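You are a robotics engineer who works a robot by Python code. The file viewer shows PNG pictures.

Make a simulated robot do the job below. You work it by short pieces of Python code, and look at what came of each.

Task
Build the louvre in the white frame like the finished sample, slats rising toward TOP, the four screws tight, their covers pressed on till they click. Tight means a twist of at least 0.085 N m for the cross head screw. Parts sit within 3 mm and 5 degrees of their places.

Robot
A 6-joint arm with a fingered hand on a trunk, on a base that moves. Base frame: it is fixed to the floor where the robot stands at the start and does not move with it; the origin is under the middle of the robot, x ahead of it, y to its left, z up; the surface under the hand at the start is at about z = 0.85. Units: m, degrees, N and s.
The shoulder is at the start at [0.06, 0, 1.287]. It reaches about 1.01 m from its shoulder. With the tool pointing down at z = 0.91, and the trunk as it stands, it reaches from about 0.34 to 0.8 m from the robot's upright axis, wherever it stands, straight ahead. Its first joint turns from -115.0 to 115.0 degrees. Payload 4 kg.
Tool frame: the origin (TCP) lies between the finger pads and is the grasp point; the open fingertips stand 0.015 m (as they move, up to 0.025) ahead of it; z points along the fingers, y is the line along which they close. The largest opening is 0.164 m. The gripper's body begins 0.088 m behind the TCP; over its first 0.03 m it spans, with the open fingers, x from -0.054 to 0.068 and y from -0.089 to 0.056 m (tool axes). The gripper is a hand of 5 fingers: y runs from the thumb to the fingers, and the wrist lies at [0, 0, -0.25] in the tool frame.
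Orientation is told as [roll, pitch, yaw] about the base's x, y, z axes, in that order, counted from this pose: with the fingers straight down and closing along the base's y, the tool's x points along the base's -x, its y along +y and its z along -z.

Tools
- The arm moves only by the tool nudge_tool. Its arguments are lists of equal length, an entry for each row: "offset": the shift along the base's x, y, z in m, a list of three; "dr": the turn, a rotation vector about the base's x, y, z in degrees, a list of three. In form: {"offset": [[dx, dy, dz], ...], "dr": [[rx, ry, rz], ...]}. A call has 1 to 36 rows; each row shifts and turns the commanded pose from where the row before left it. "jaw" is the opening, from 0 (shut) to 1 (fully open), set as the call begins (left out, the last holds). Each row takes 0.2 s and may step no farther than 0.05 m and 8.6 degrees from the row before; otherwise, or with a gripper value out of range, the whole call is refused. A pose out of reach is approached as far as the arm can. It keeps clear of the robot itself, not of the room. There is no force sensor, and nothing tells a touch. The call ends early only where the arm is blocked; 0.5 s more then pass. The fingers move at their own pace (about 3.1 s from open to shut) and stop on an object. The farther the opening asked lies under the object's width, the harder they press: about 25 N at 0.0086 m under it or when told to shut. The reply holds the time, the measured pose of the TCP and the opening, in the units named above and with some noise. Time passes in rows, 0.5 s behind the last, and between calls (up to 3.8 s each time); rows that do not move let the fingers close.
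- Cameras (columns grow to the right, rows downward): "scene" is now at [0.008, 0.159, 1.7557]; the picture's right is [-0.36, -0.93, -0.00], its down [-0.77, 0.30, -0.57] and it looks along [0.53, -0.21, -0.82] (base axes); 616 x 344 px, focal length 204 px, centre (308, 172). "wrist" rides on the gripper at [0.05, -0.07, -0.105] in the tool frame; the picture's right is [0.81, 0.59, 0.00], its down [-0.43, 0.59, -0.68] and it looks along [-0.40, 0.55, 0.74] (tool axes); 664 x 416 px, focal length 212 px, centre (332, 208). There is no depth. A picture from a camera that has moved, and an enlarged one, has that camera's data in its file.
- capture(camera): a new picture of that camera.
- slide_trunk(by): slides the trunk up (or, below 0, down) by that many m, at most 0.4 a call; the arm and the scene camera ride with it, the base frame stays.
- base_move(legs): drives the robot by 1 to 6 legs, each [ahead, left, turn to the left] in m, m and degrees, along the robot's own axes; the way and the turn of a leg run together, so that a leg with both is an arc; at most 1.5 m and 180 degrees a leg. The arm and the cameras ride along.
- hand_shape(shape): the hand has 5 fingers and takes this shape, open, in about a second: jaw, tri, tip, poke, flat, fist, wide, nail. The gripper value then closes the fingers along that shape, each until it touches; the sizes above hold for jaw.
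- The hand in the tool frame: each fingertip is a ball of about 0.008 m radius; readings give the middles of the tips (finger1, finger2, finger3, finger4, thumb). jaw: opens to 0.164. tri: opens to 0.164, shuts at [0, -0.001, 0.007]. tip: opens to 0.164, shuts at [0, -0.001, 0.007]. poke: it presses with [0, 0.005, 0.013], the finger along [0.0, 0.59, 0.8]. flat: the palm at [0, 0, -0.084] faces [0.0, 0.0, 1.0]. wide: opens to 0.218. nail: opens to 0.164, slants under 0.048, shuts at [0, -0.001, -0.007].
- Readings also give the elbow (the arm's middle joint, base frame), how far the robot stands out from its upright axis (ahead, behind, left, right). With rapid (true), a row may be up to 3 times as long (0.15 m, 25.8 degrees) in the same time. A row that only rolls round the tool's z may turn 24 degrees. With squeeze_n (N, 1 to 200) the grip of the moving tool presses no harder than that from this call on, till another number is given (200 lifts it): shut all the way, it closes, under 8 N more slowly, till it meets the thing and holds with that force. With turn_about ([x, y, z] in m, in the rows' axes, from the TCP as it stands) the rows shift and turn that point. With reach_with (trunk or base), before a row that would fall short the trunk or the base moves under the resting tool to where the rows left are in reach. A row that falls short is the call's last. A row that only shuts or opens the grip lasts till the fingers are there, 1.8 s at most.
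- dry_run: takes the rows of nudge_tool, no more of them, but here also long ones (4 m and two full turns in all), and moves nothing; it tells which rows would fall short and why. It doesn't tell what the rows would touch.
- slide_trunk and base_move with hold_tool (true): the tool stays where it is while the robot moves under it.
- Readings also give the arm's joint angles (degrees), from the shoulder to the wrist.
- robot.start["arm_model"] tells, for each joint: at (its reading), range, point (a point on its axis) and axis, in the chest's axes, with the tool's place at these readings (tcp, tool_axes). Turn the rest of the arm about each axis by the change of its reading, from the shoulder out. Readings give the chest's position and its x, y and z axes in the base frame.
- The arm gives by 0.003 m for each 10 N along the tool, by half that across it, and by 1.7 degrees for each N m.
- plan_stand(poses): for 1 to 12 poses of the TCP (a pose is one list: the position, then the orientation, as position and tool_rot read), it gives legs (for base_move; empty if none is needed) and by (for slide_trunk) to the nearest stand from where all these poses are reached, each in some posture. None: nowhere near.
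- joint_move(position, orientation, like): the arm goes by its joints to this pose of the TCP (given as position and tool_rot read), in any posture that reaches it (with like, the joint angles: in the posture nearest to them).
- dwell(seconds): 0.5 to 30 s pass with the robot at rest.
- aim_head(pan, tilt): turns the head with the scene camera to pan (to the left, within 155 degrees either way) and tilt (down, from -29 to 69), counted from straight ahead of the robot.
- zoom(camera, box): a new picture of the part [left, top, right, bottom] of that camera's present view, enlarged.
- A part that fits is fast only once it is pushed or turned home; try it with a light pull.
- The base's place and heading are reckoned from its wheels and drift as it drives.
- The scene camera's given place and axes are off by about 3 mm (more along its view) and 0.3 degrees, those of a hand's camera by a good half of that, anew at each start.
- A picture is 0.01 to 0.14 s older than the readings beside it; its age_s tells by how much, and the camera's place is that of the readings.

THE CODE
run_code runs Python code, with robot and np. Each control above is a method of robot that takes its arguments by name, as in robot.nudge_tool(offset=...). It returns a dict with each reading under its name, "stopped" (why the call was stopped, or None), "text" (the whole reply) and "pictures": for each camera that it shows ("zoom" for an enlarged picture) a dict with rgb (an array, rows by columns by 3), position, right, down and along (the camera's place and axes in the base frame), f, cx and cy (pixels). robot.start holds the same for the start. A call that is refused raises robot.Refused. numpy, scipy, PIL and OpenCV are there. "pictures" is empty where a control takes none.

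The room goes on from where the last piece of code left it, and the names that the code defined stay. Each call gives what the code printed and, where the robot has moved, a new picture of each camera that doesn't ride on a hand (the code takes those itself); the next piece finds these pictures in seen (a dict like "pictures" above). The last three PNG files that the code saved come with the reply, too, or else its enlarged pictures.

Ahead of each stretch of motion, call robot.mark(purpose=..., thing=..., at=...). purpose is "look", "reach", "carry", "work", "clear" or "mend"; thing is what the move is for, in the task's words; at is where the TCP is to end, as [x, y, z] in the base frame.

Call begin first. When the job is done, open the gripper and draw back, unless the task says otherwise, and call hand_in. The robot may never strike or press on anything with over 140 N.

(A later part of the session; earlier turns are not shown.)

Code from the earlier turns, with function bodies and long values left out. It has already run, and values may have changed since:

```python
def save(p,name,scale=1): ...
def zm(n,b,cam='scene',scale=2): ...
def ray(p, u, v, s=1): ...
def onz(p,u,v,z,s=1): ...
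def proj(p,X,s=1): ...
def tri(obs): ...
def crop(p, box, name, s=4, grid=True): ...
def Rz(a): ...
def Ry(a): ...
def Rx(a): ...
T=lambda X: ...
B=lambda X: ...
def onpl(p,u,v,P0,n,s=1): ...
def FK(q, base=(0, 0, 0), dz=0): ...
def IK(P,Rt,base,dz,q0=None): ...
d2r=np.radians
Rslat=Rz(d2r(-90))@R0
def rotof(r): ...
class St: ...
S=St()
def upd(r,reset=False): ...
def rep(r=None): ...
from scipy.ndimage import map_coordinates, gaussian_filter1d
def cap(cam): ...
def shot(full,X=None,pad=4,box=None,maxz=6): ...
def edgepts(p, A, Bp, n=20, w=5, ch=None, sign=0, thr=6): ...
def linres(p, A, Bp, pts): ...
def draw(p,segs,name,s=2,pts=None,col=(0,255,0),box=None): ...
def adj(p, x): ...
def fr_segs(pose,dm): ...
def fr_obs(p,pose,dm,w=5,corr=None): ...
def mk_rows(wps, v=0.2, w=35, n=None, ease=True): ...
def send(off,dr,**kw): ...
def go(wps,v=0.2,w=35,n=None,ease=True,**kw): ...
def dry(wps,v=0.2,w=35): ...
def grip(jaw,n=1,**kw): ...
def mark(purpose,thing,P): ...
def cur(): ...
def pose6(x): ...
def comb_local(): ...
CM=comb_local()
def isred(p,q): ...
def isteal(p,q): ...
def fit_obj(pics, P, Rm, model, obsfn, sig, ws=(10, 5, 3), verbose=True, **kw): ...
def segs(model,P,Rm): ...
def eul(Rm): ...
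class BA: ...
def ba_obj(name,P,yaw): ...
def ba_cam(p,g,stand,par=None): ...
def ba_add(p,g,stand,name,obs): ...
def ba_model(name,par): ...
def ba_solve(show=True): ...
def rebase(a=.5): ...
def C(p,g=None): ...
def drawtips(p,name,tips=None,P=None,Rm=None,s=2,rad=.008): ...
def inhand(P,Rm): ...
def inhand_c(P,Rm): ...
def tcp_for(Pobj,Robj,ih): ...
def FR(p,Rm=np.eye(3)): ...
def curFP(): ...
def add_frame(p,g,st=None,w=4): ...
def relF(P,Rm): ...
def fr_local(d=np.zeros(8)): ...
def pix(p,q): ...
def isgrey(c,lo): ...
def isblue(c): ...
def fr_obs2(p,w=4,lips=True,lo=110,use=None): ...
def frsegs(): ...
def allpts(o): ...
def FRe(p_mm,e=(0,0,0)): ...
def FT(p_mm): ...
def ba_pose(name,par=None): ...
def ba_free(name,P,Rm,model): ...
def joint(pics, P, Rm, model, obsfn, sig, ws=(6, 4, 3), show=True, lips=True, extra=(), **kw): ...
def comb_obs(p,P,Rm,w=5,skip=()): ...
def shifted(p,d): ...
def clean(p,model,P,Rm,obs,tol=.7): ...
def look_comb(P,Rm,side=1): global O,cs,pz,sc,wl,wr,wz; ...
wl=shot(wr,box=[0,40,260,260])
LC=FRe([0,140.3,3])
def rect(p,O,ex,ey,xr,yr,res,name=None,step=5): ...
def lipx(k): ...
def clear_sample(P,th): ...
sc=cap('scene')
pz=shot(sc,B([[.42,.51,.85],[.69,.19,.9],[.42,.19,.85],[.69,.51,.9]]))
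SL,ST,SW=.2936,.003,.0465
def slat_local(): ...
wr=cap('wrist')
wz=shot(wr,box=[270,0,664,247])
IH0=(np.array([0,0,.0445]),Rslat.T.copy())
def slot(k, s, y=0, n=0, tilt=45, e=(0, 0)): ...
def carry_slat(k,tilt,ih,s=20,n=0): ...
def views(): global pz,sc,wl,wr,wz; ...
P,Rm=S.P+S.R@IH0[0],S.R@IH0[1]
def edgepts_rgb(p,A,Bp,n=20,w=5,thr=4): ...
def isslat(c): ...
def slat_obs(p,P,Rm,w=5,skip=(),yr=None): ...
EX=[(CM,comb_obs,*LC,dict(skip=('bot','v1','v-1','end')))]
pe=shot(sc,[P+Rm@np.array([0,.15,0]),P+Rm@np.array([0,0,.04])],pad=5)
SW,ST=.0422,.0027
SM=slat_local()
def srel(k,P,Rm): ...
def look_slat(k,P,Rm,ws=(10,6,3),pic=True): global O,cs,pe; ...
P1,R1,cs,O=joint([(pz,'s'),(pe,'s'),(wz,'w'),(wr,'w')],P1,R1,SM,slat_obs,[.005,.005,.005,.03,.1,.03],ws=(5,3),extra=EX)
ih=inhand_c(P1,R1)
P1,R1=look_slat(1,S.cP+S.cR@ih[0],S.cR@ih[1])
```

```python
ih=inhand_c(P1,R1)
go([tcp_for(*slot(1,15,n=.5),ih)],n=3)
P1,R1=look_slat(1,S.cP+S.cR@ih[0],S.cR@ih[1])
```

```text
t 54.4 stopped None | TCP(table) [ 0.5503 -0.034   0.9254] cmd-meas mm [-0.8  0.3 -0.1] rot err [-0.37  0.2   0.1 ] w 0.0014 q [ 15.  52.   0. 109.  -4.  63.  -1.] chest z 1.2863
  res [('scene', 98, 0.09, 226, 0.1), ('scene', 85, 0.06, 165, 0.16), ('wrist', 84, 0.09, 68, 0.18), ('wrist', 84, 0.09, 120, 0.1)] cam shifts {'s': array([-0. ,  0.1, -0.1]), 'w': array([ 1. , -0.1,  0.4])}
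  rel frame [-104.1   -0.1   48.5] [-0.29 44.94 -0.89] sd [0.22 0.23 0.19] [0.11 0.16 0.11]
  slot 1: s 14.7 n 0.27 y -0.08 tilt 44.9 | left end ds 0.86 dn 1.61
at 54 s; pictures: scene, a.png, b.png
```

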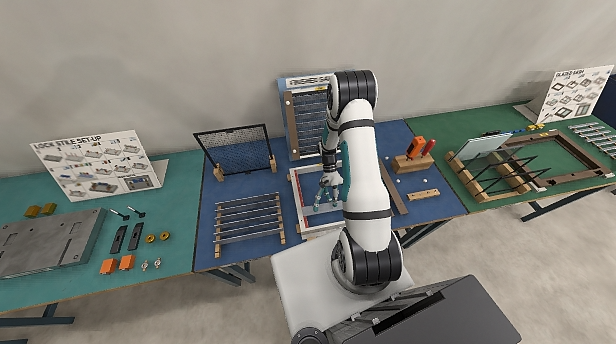

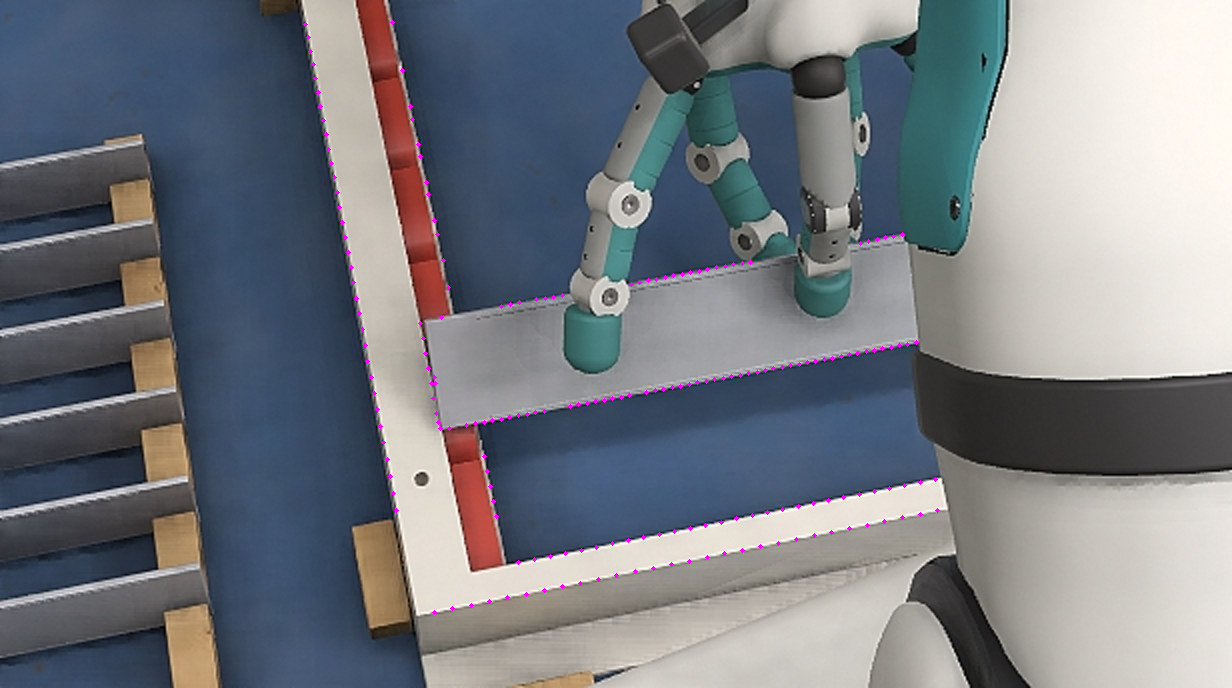

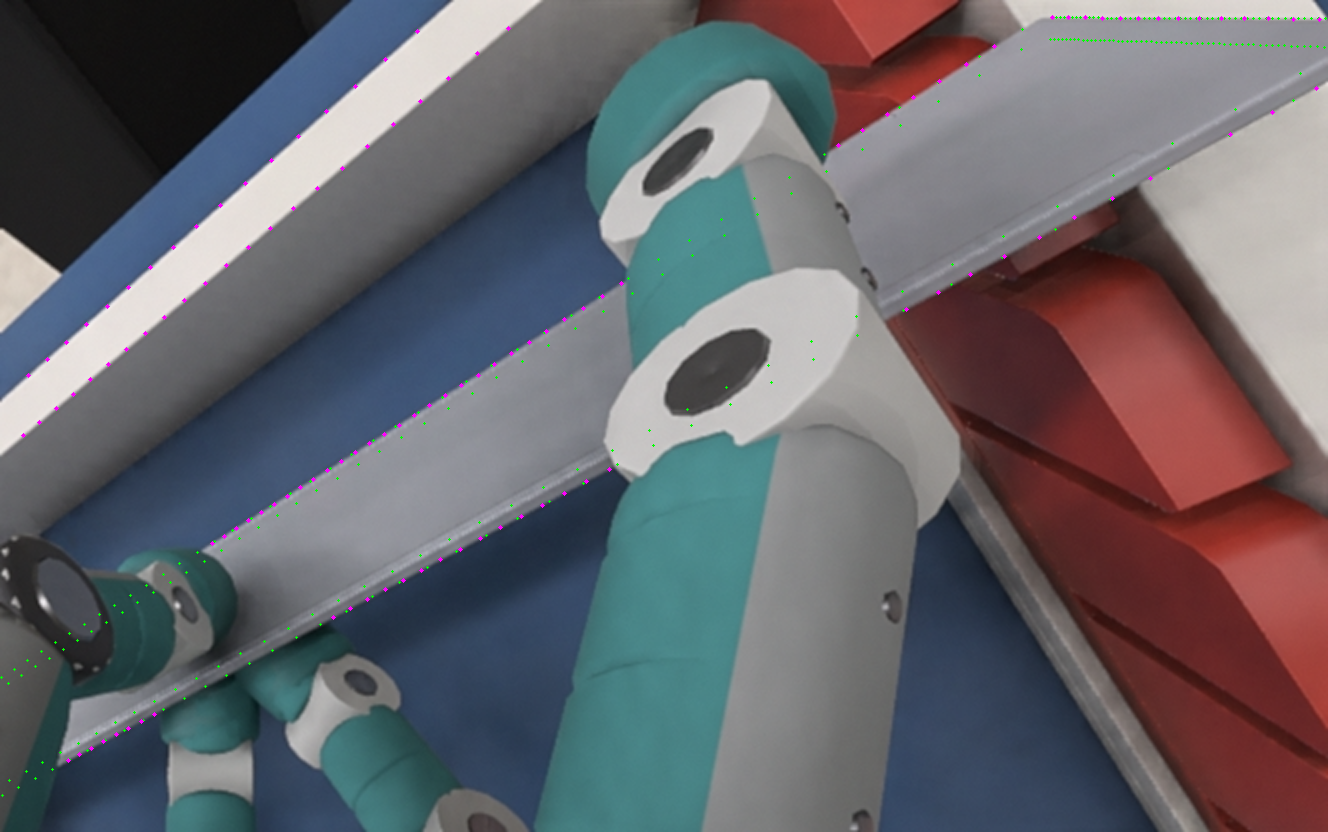

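```python
ih=inhand_c(P1,R1)
go([tcp_for(*slot(1,8,n=1.2),ih),tcp_for(*slot(1,0,n=1.0),ih),tcp_for(*slot(1,-10,n=.3),ih)],v=.03)
P1,R1=look_slat(1,*slot(1,-10))
```

```text
t 55.9 stopped None | TCP(table) [ 0.5328 -0.0342  0.9073] cmd-meas mm [-0.8  0.8  0.4] rot err [-0.07 -0.04  0.18] w 0.0013 q [ 15.  53.   0. 111.  -5.  60.  -1.] chest z 1.2863
  res [('scene', 97, 0.12, 225, 0.1), ('scene', 80, 0.1, 144, 0.14), ('wrist', 66, 0.08, 60, 0.19), ('wrist', 66, 0.11, 108, 0.07)] cam shifts {'s': array([-0. ,  0. , -0.1]), 'w': array([ 2.5,  0.6, -0.9])}
  rel frame [-122.1    4.7   31.8] [ 9.07 45.56  1.02] sd [0.2  0.3  0.19] [0.12 0.19 0.12]
  slot 1: s -9.8 n -0.68 y 4.68 tilt 45.7 | left end ds 21.32 dn -1.60
at 56 s; pictures: scene, a.png, b.png
```

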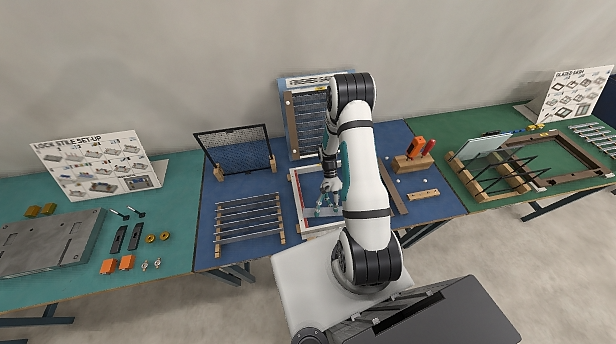

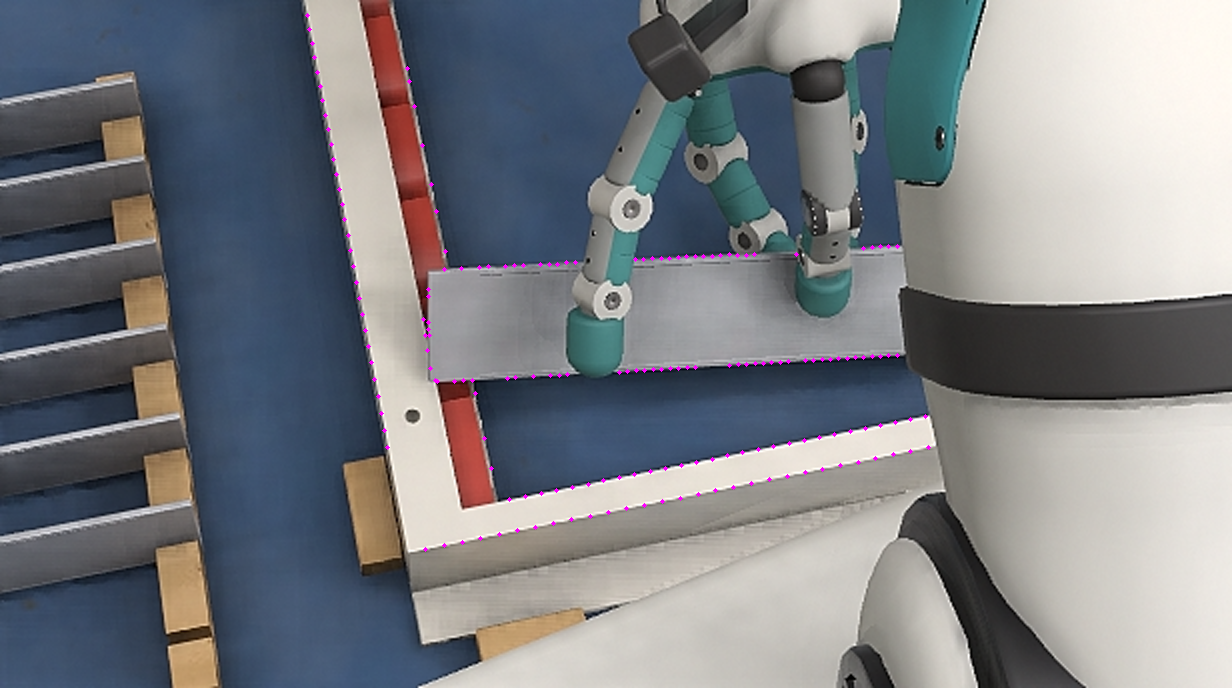

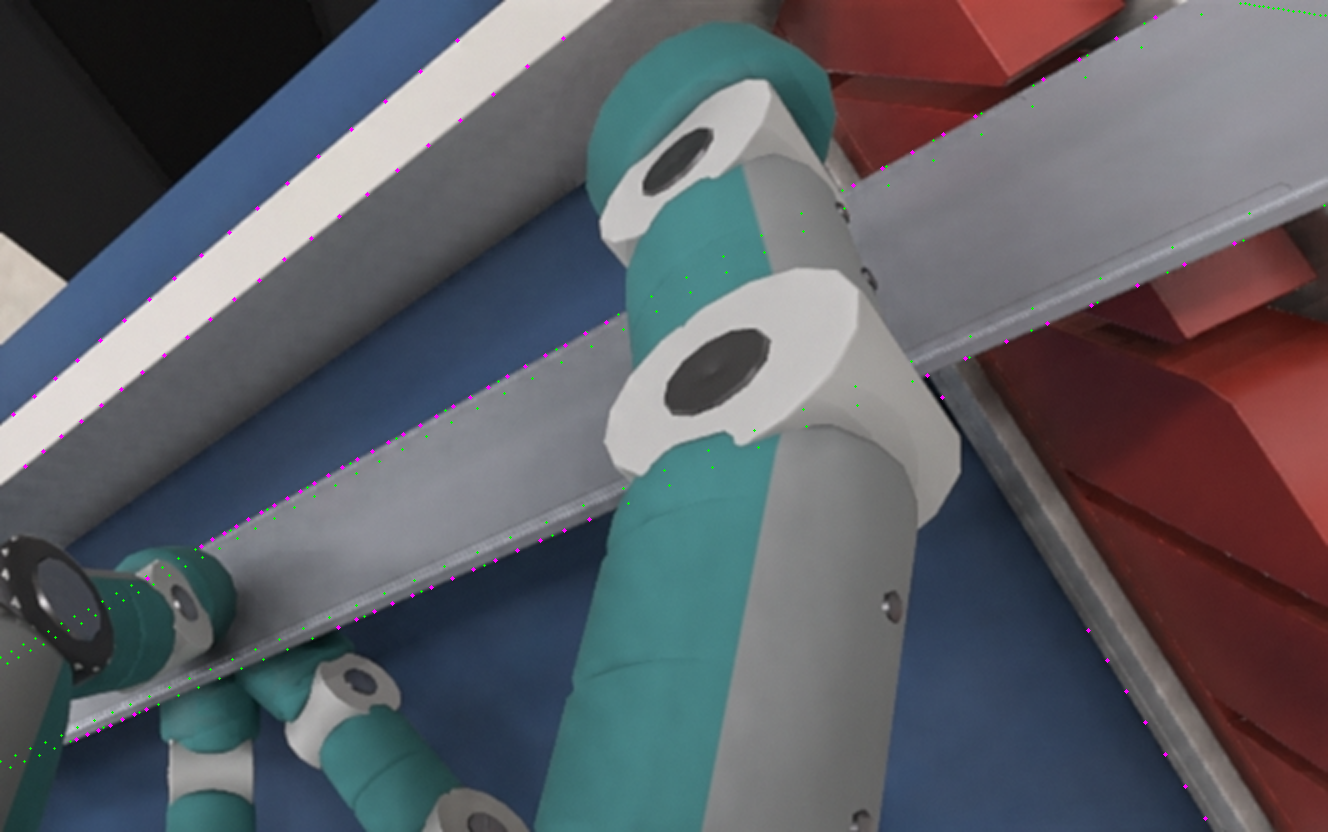

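```python
q=proj(cs[1],P1+R1@np.array([0,.147,.01])).astype(int)
draw(cs[1],segs(SM,P1,R1)+frsegs(),'a.png',s=10,box=(q[0]-50,q[1]-50,q[0]+50,q[1]+60))
PF,RF=ba_pose('frame')
rect(cs[1],PF+RF@np.array([0,0,.0462]),-RF[:,1],RF[:,0],(-175,-125),(-160,-70),.1,'b.png')
for j,qq in O[1][0]: print(SM[j][0],np.median(linres(cs[1],P1+R1@SM[j][1],P1+R1@SM[j][2],qq)))
MF=fr_local(BA.par['fdim'])
for j,qq in O[1][1]: print(j,np.median(linres(cs[1],PF+RF@MF[j][1],PF+RF@MF[j][2],qq)))
A,Bp=PF+RF@MF[2][1],PF+RF@MF[2][2];qq=edgepts(cs[1],A,Bp,n=40,w=4,ch=[0,1,0],sign=1);print(linres(cs[1],A,Bp,qq).round(1))
```

```text
bot-1 -0.020650088946930174
top1 0.0011520022195502398
end11 -0.24917159239067443
2 0.5947193116341668
3 0.18447282564194664
6 -0.04590381657011308
7 -0.1732662101849842
12 0.11268052298632791
[0.3 0.2 0.2 0.2 0.4 0.3 0.3 0.2 0.3 0.3 0.2 0.3 0.3 0.2 0.3 0.3 0.3 0.4 1.1 2.9 0.4 0.1 0.3 0.2 0.3 0.2 0.2]
at 56 s; pictures: a.png, b.png
```

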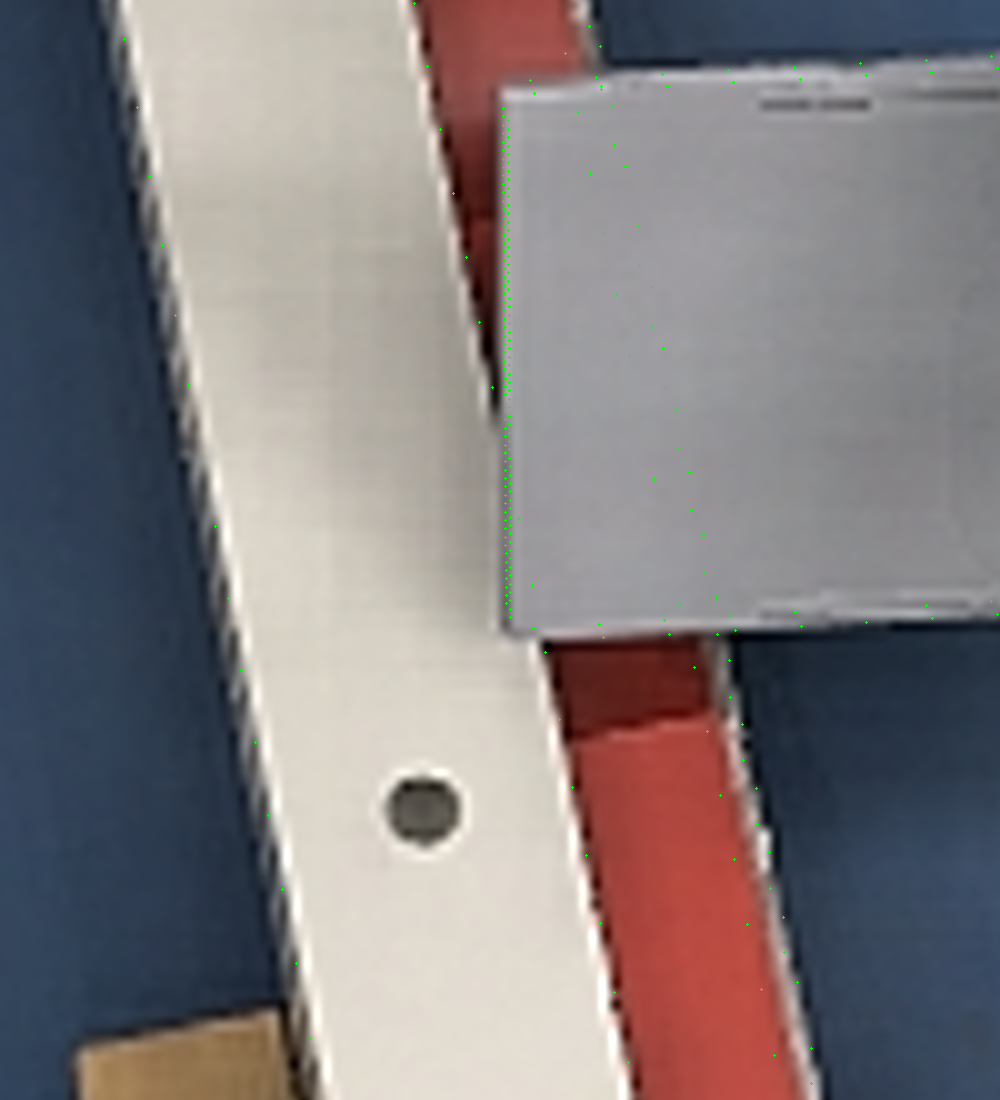

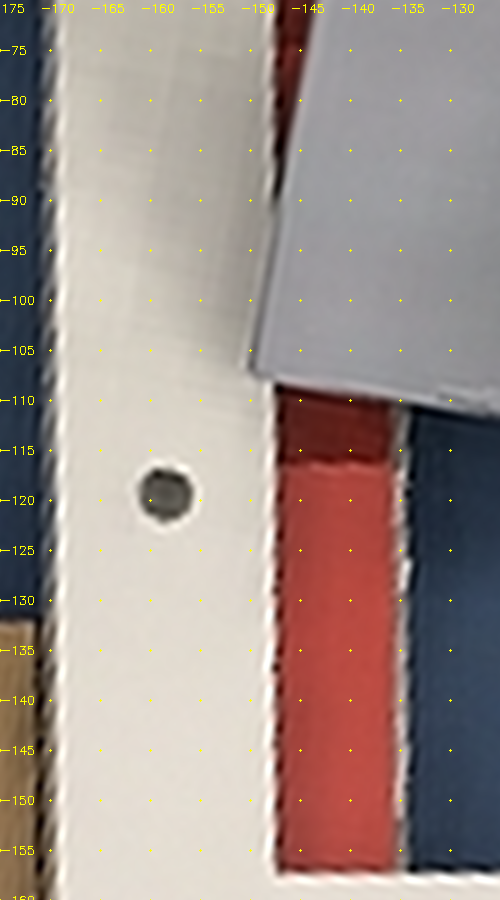

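```python
ih=inhand_c(P1,R1)
def slot_sk(k,s,y,n,sk,tilt=45): return slot(k,s,y,n,tilt,e=(sk,0))
wps=[tcp_for(*slot_sk(1,1.5,3.9,0,4.4),ih),tcp_for(*slot_sk(1,14,3,0,0),ih),tcp_for(*slot_sk(1,15.5,-.2,.5,0),ih)]
mark('mend','slat 1, caught on the rim',wps[-1][0])
go(wps,v=.03,w=10)
P1,R1=look_slat(1,S.cP+S.cR@ih[0],S.cR@ih[1])
```

```text
t 57.5 stopped None | TCP(table) [ 0.552  -0.0333  0.9254] cmd-meas mm [-1.4  0.3 -0.3] rot err [-0.18  0.17 -0.12] w 0.0007 q [ 10.  51.   0. 110. -10.  62.   5.] chest z 1.2863
  res [('scene', 78, 0.11, 219, 0.1), ('scene', 74, 0.06, 155, 0.15), ('wrist', 68, 0.12, 51, 0.16), ('wrist', 67, 0.09, 84, 0.04)] cam shifts {'s': array([-0. ,  0.1, -0.1]), 'w': array([1.5, 0.8, 0.2])}
  rel frame [-103.1    0.2   48.5] [-0.31 43.45  1.31] sd [0.24 0.33 0.23] [0.14 0.19 0.13]
  slot 1: s 15.4 n 0.98 y 0.24 tilt 43.4 | left end ds -3.15 dn -2.35
at 58 s; pictures: scene, a.png, b.png
```

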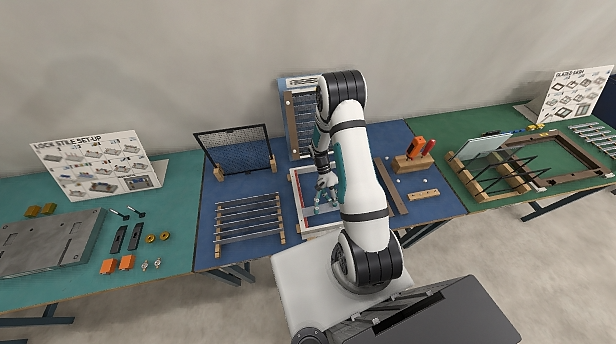

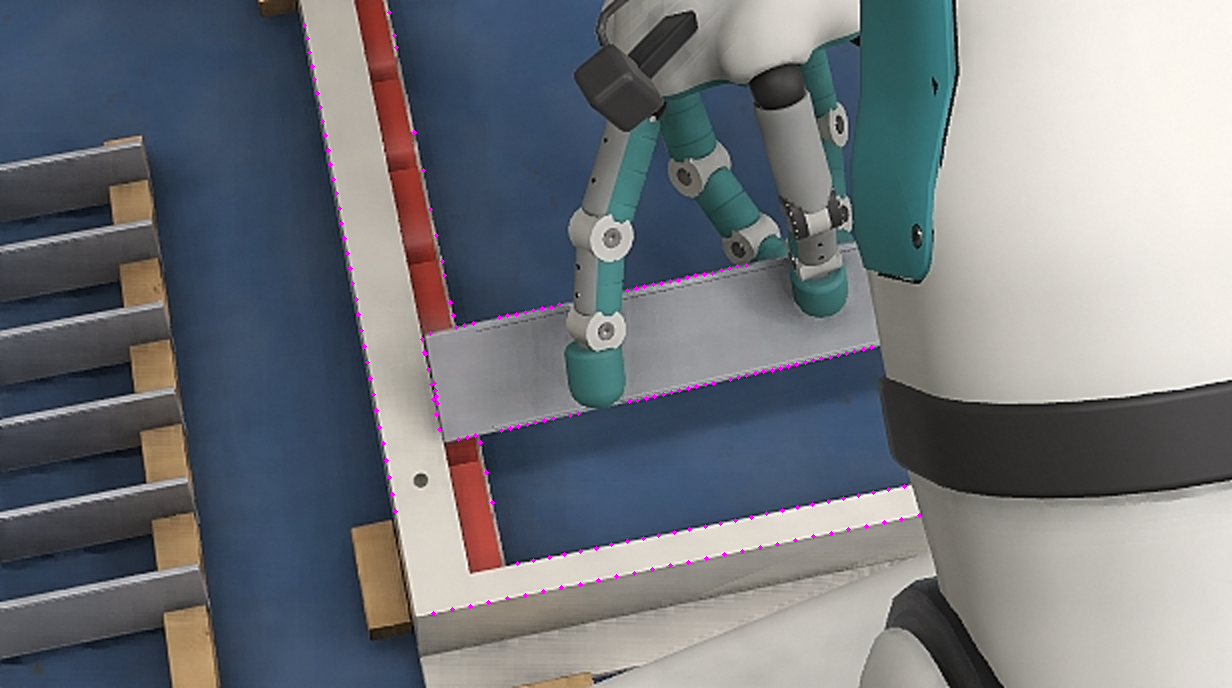

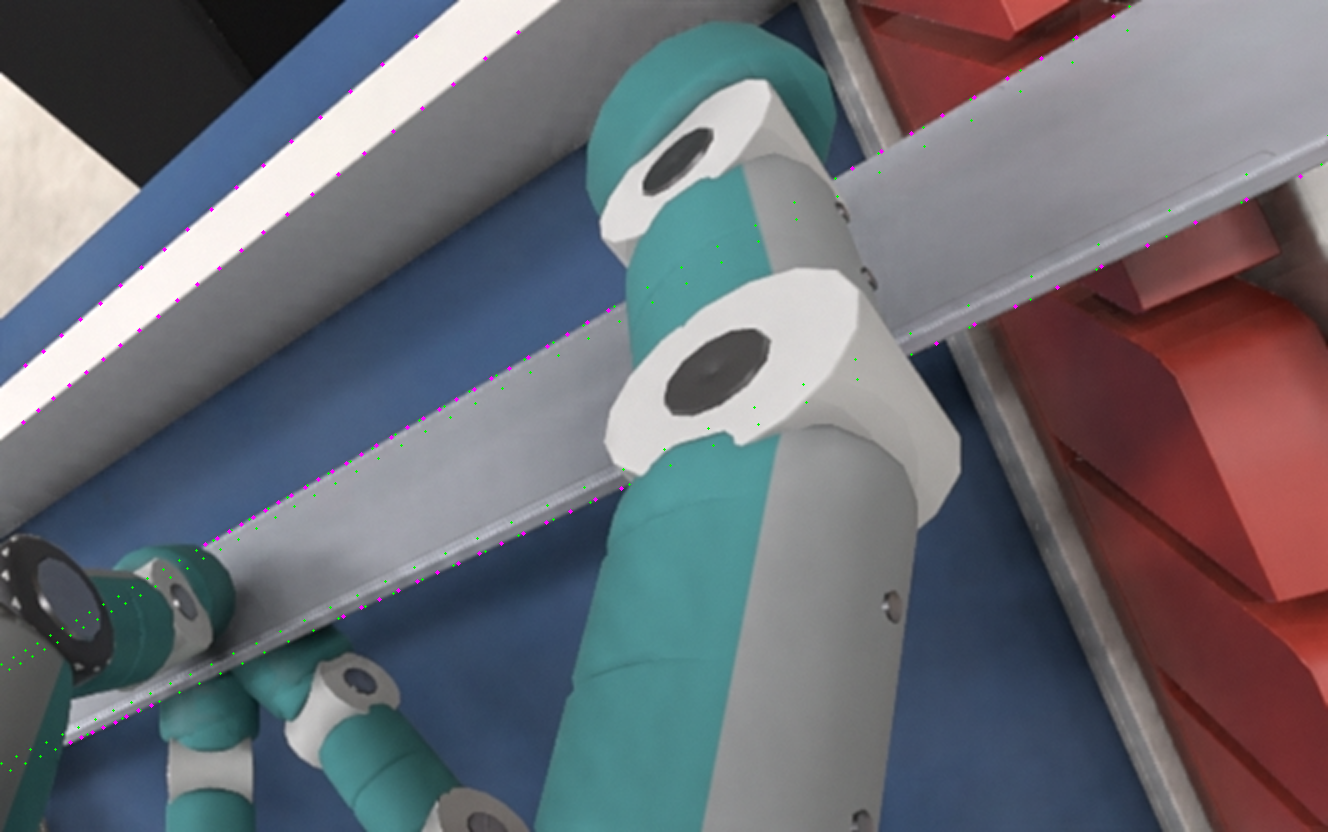

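```python
def gap_left(P1,R1,name='c.png'):
    c=cs[1];PF,RF=ba_pose('frame');MF=fr_local(BA.par['fdim'])
    A,Bp=PF+RF@MF[2][1],PF+RF@MF[2][2];qq=edgepts(c,A,Bp,n=80,w=3,ch=[0,1,0],sign=1)
    yw=np.median([(RF.T@(onz(c,*q,A[2])-PF))[1] for q in qq])*1000
    j=[i for i,m in enumerate(SM) if m[0]=='end11'][0];a,b=P1+R1@SM[j][1],P1+R1@SM[j][2]
    q2,nn=edgepts_rgb(c,a,b,n=24,w=2.5)
    loc=np.array([R1.T@(onpl(c,*q,a,R1[:,0])-P1) for q in q2]);ys=np.array([(RF.T@(P1+R1@l-PF))[1] for l in loc])*1000
    k=np.polyfit(loc[:,2]*1000,ys,1)
    cor=RF.T@(P1+R1@np.array([0,SL/2,0])-PF)*1000
    print('  wall y %.2f | end y at lower corner %.2f (upper %.2f, sd %.2f) gap %.2f | corner z %.1f'%(yw,k[1],k[1]+42*k[0],np.std(ys-np.polyval(k,loc[:,2]*1000)),yw-k[1],cor[2]))
    if name:
        q=proj(c,P1+R1@np.array([0,.147,.015])).astype(int);crop(c,(q[0]-35,q[1]-40,q[0]+35,q[1]+45),name,10,grid=False)
    return yw-k[1]
gap_left(P1,R1)
```

```text
wall y 147.57 | end y at lower corner 146.69 (upper 149.15, sd 0.57) gap 0.88 | corner z 47.9
at 58 s; pictures: c.png
```

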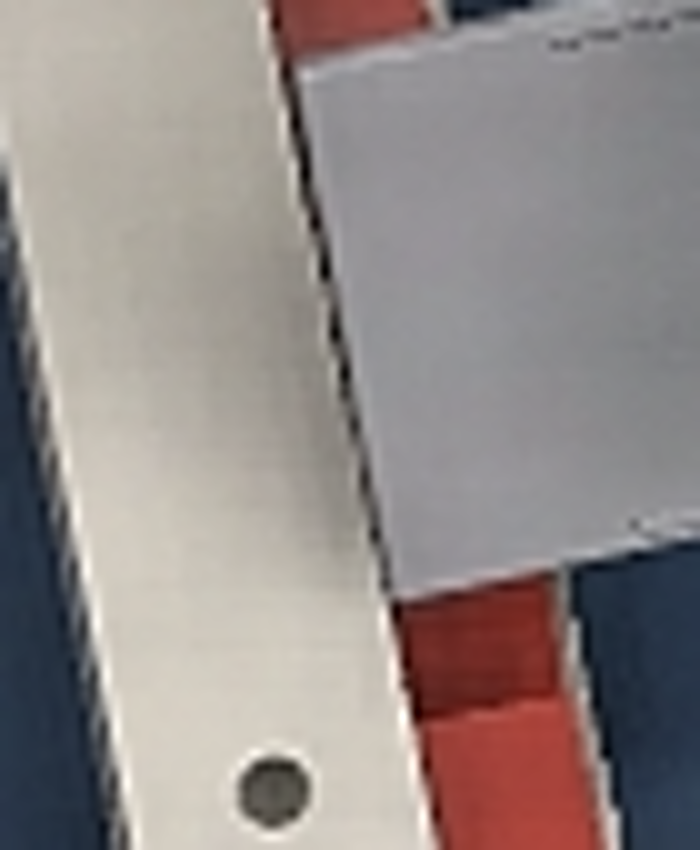

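```python
def gap_left(P1,R1,name='c.png'):
    c=cs[1];PF,RF=ba_pose('frame');MF=fr_local(BA.par['fdim'])
    A,Bp=PF+RF@MF[2][1],PF+RF@MF[2][2];qq=edgepts(c,A,Bp,n=80,w=3,ch=[0,1,0],sign=1)
    L=np.array([RF.T@(onz(c,*q,A[2])-PF) for q in qq])*1000;ok=abs(L[:,1]-np.median(L[:,1]))<.25;yw=np.polyfit(L[ok,0],L[ok,1],1)
    g=c['rgb'][...,1].astype(float);cam=RF.T@(c['position']-PF)*1000;out=[]
    for h in np.arange(3,40,1.):
        X=RF.T@(P1+R1@np.array([0,SL/2,h/1000])-PF)*1000;t=(46.17-cam[2])/(X[2]-cam[2]);x=cam[0]+(X[0]-cam[0])*t
        y0=np.polyval(yw,x);ys=np.arange(4,-8,-.05)
        q=proj(c,PF+(np.c_[np.full(len(ys),x),y0+ys,np.full(len(ys),46.17)]/1000)@RF.T);I=map_coordinates(g,[q[:,1]-.5,q[:,0]-.5],order=1)
        a,b=I[ys>2.5].mean(),I[ys<-6].mean();m=(ys<2.5)&(ys>-6);gp=(np.where(ys>0,a,b)-I)[m].sum()*.05/(b-40)
        yap=y0-gp;out.append((h,gp,y0-(cam[1]+(yap-cam[1])/t)))
    out=np.array(out);k=np.polyfit(out[:,0],out[:,2],1);cor=RF.T@(P1+R1@np.array([0,SL/2,0])-PF)*1000
    print('  seen gap lower %.2f upper %.2f | true gap at lower corner %.2f upper %.2f | model gap %.2f corner z %.1f'%(out[:8,1].mean(),out[-8:,1].mean(),k[1],k[1]+42*k[0],np.polyval(yw,cor[0])-cor[1],cor[2]))
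    if name:
        q=proj(c,P1+R1@np.array([0,.147,.015])).astype(int);crop(c,(q[0]-35,q[1]-40,q[0]+35,q[1]+45),name,8,grid=False)
    return k[1]
gap_left(P1,R1)
ih=inhand_c(P1,R1)
mark('carry','slat 1 into its slots',tcp_for(*slot(1,-10),ih)[0])
go([tcp_for(*slot(1,14,y=.1,n=1,e=(-.5,0)),ih),tcp_for(*slot(1,8.5,y=.1,n=1),ih)],v=.015,w=4)
P1,R1=look_slat(1,S.cP+S.cR@ih[0],S.cR@ih[1]);gap_left(P1,R1)
```

```text
seen gap lower 0.80 upper 0.95 | true gap at lower corner 0.57 upper -0.88 | model gap 0.60 corner z 47.9
t 59.0 stopped None | TCP(table) [ 0.5466 -0.0341  0.9186] cmd-meas mm [-0.2  0.2  1. ] rot err [-0.23  0.11 -0.26] w 0.0007 q [ 11.  53.   0. 109. -10.  63.   5.] chest z 1.2863
  res [('scene', 72, 0.07, 218, 0.11), ('scene', 67, 0.05, 153, 0.15), ('wrist', 69, 0.08, 48, 0.19), ('wrist', 67, 0.09, 81, 0.05)] cam shifts {'s': array([-0. ,  0.1, -0.1]), 'w': array([ 1.7, -0.1,  0.6])}
  rel frame [-108.5   -0.4   42.4] [-0.35 44.71  0.16] sd [0.22 0.87 0.22] [0.14 0.18 0.13]
  slot 1: s 7.4 n 1.49 y -0.42 tilt 44.7 | left end ds -1.18 dn -0.29
  seen gap lower 1.43 upper 2.28 | true gap at lower corner 1.57 upper 0.95 | model gap 1.22 corner z 41.8
at 59 s; pictures: scene, a.png, b.png, c.png
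```

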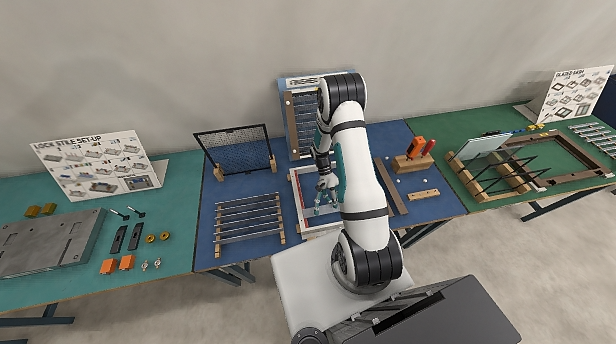

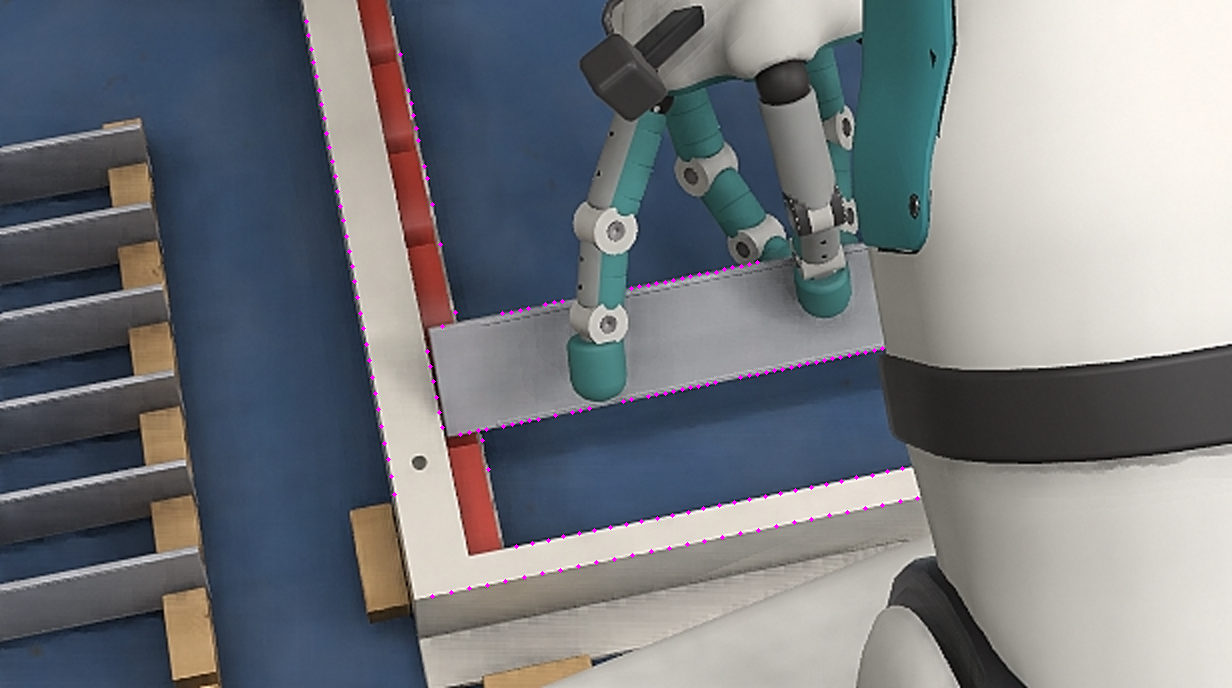

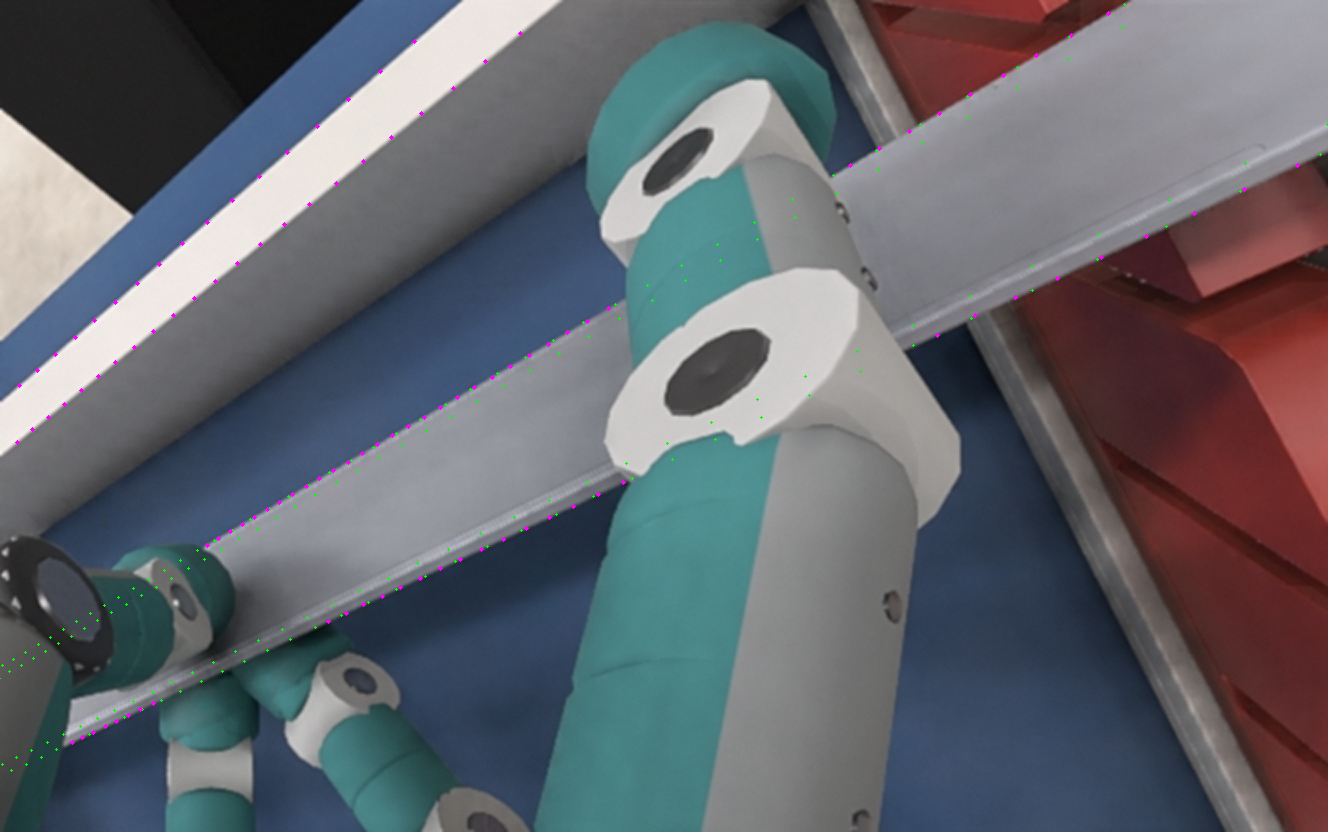

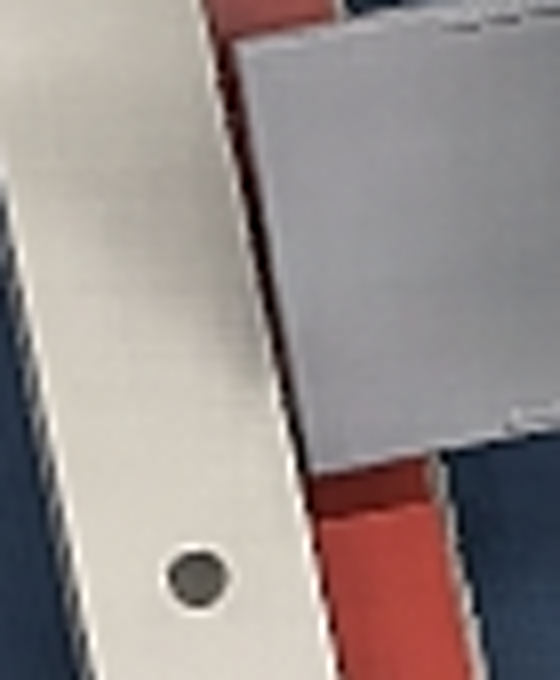

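```python
ih=inhand_c(P1,R1)
go([tcp_for(*slot(1,2,y=.1,n=.9),ih),tcp_for(*slot(1,-12,y=.1,n=.2),ih)],v=.03,w=4)
P1,R1=look_slat(1,S.cP+S.cR@ih[0],S.cR@ih[1]);gap_left(P1,R1)
```

```text
t 60.3 stopped None | TCP(table) [ 0.5335 -0.033   0.9068] cmd-meas mm [-1.5 -0.7 -0.1] rot err [ 0.12  0.31 -0.15] w 0.0007 q [ 11.  54.   0. 110. -10.  61.   5.] chest z 1.2863
  res [('scene', 52, 0.06, 220, 0.1), ('scene', 65, 0.08, 139, 0.14), ('wrist', 67, 0.09, 47, 0.16), ('wrist', 66, 0.09, 77, 0.06)] cam shifts {'s': array([-0. ,  0.1, -0.1]), 'w': array([1.4, 1.8, 0.5])}
  rel frame [-121.1    0.4   29.7] [-0.51 44.33  0.07] sd [0.47 0.45 0.33] [0.17 0.44 0.14]
  slot 1: s -10.6 n 1.59 y 0.39 tilt 44.3 | left end ds -1.43 dn -0.12
  seen gap lower 0.98 upper 1.14 | true gap at lower corner 2.12 upper 0.51 | model gap 0.43 corner z 28.7
at 60 s; pictures: scene, a.png, b.png, c.png
```

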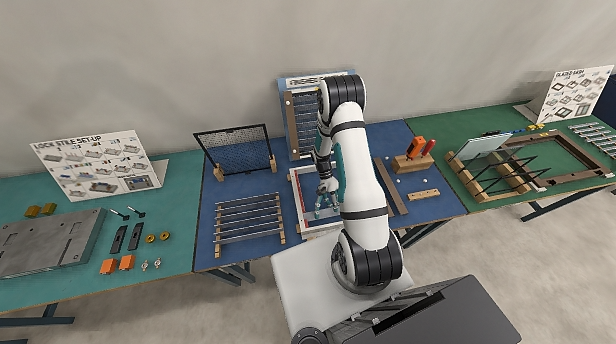

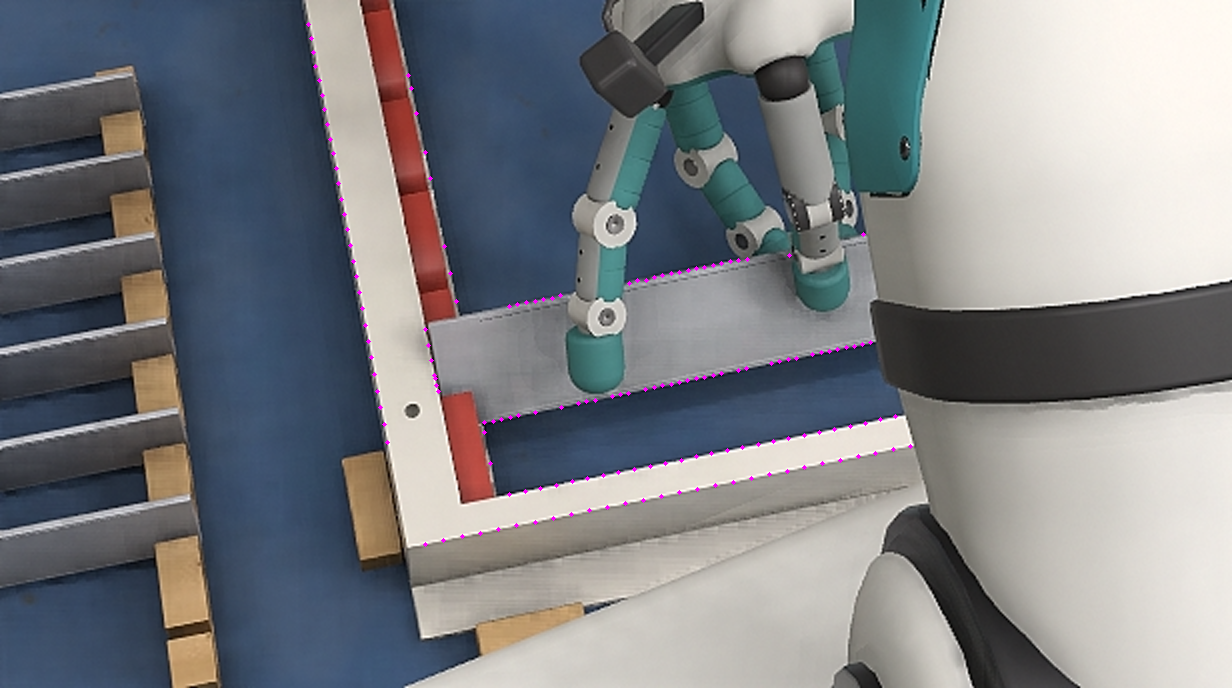

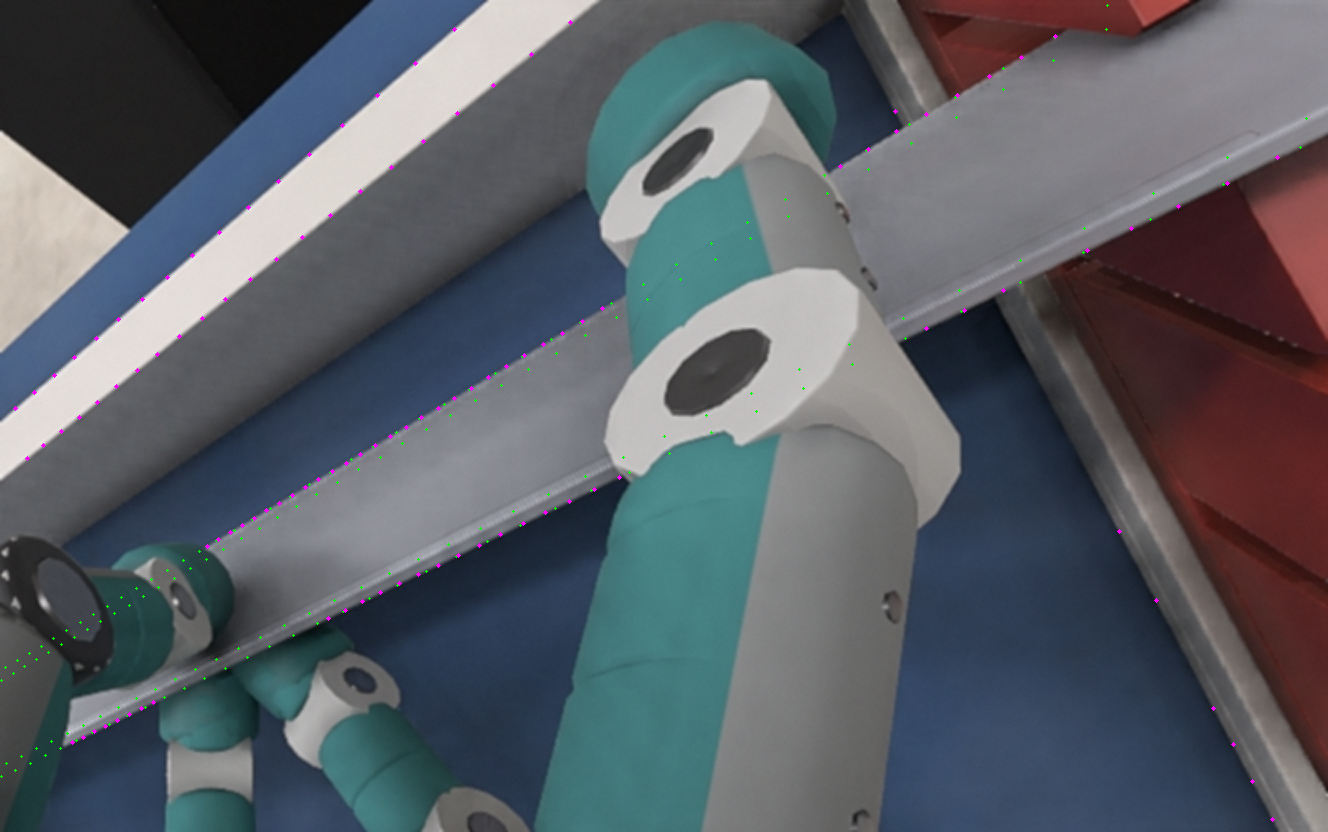

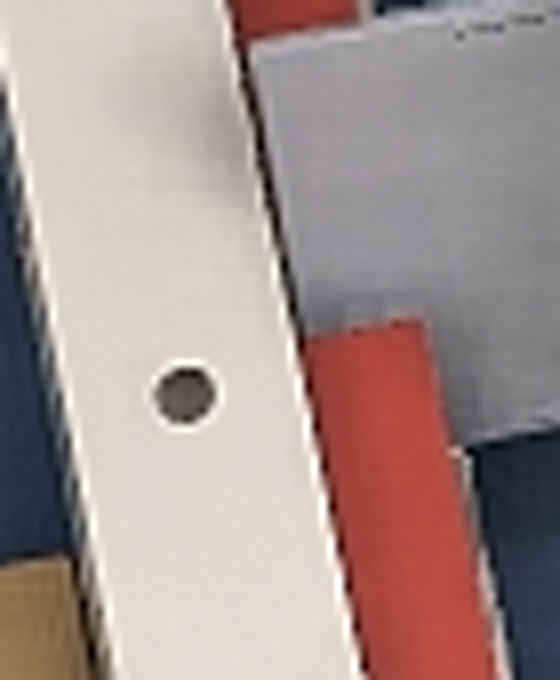

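```python
mark('clear','slat 1 in its slots',cur()[0])
grip(0.07,n=3)
views();pe=shot(sc,[slot(1,-20,y=150)[0],slot(1,20,y=0)[0]],pad=5);save(pe,'a.png',2);save(wz,'b.png',2)
```

```text
t 62.1 stopped None | TCP(table) [ 0.5335 -0.0329  0.9071] cmd-meas mm [-1.6 -0.7 -0.4] rot err [ 0.12  0.31 -0.15] w 0.0119 q [ 11.  54.   0. 110. -10.  61.   5.] chest z 1.2863
at 62 s; pictures: scene, a.png, b.png
```

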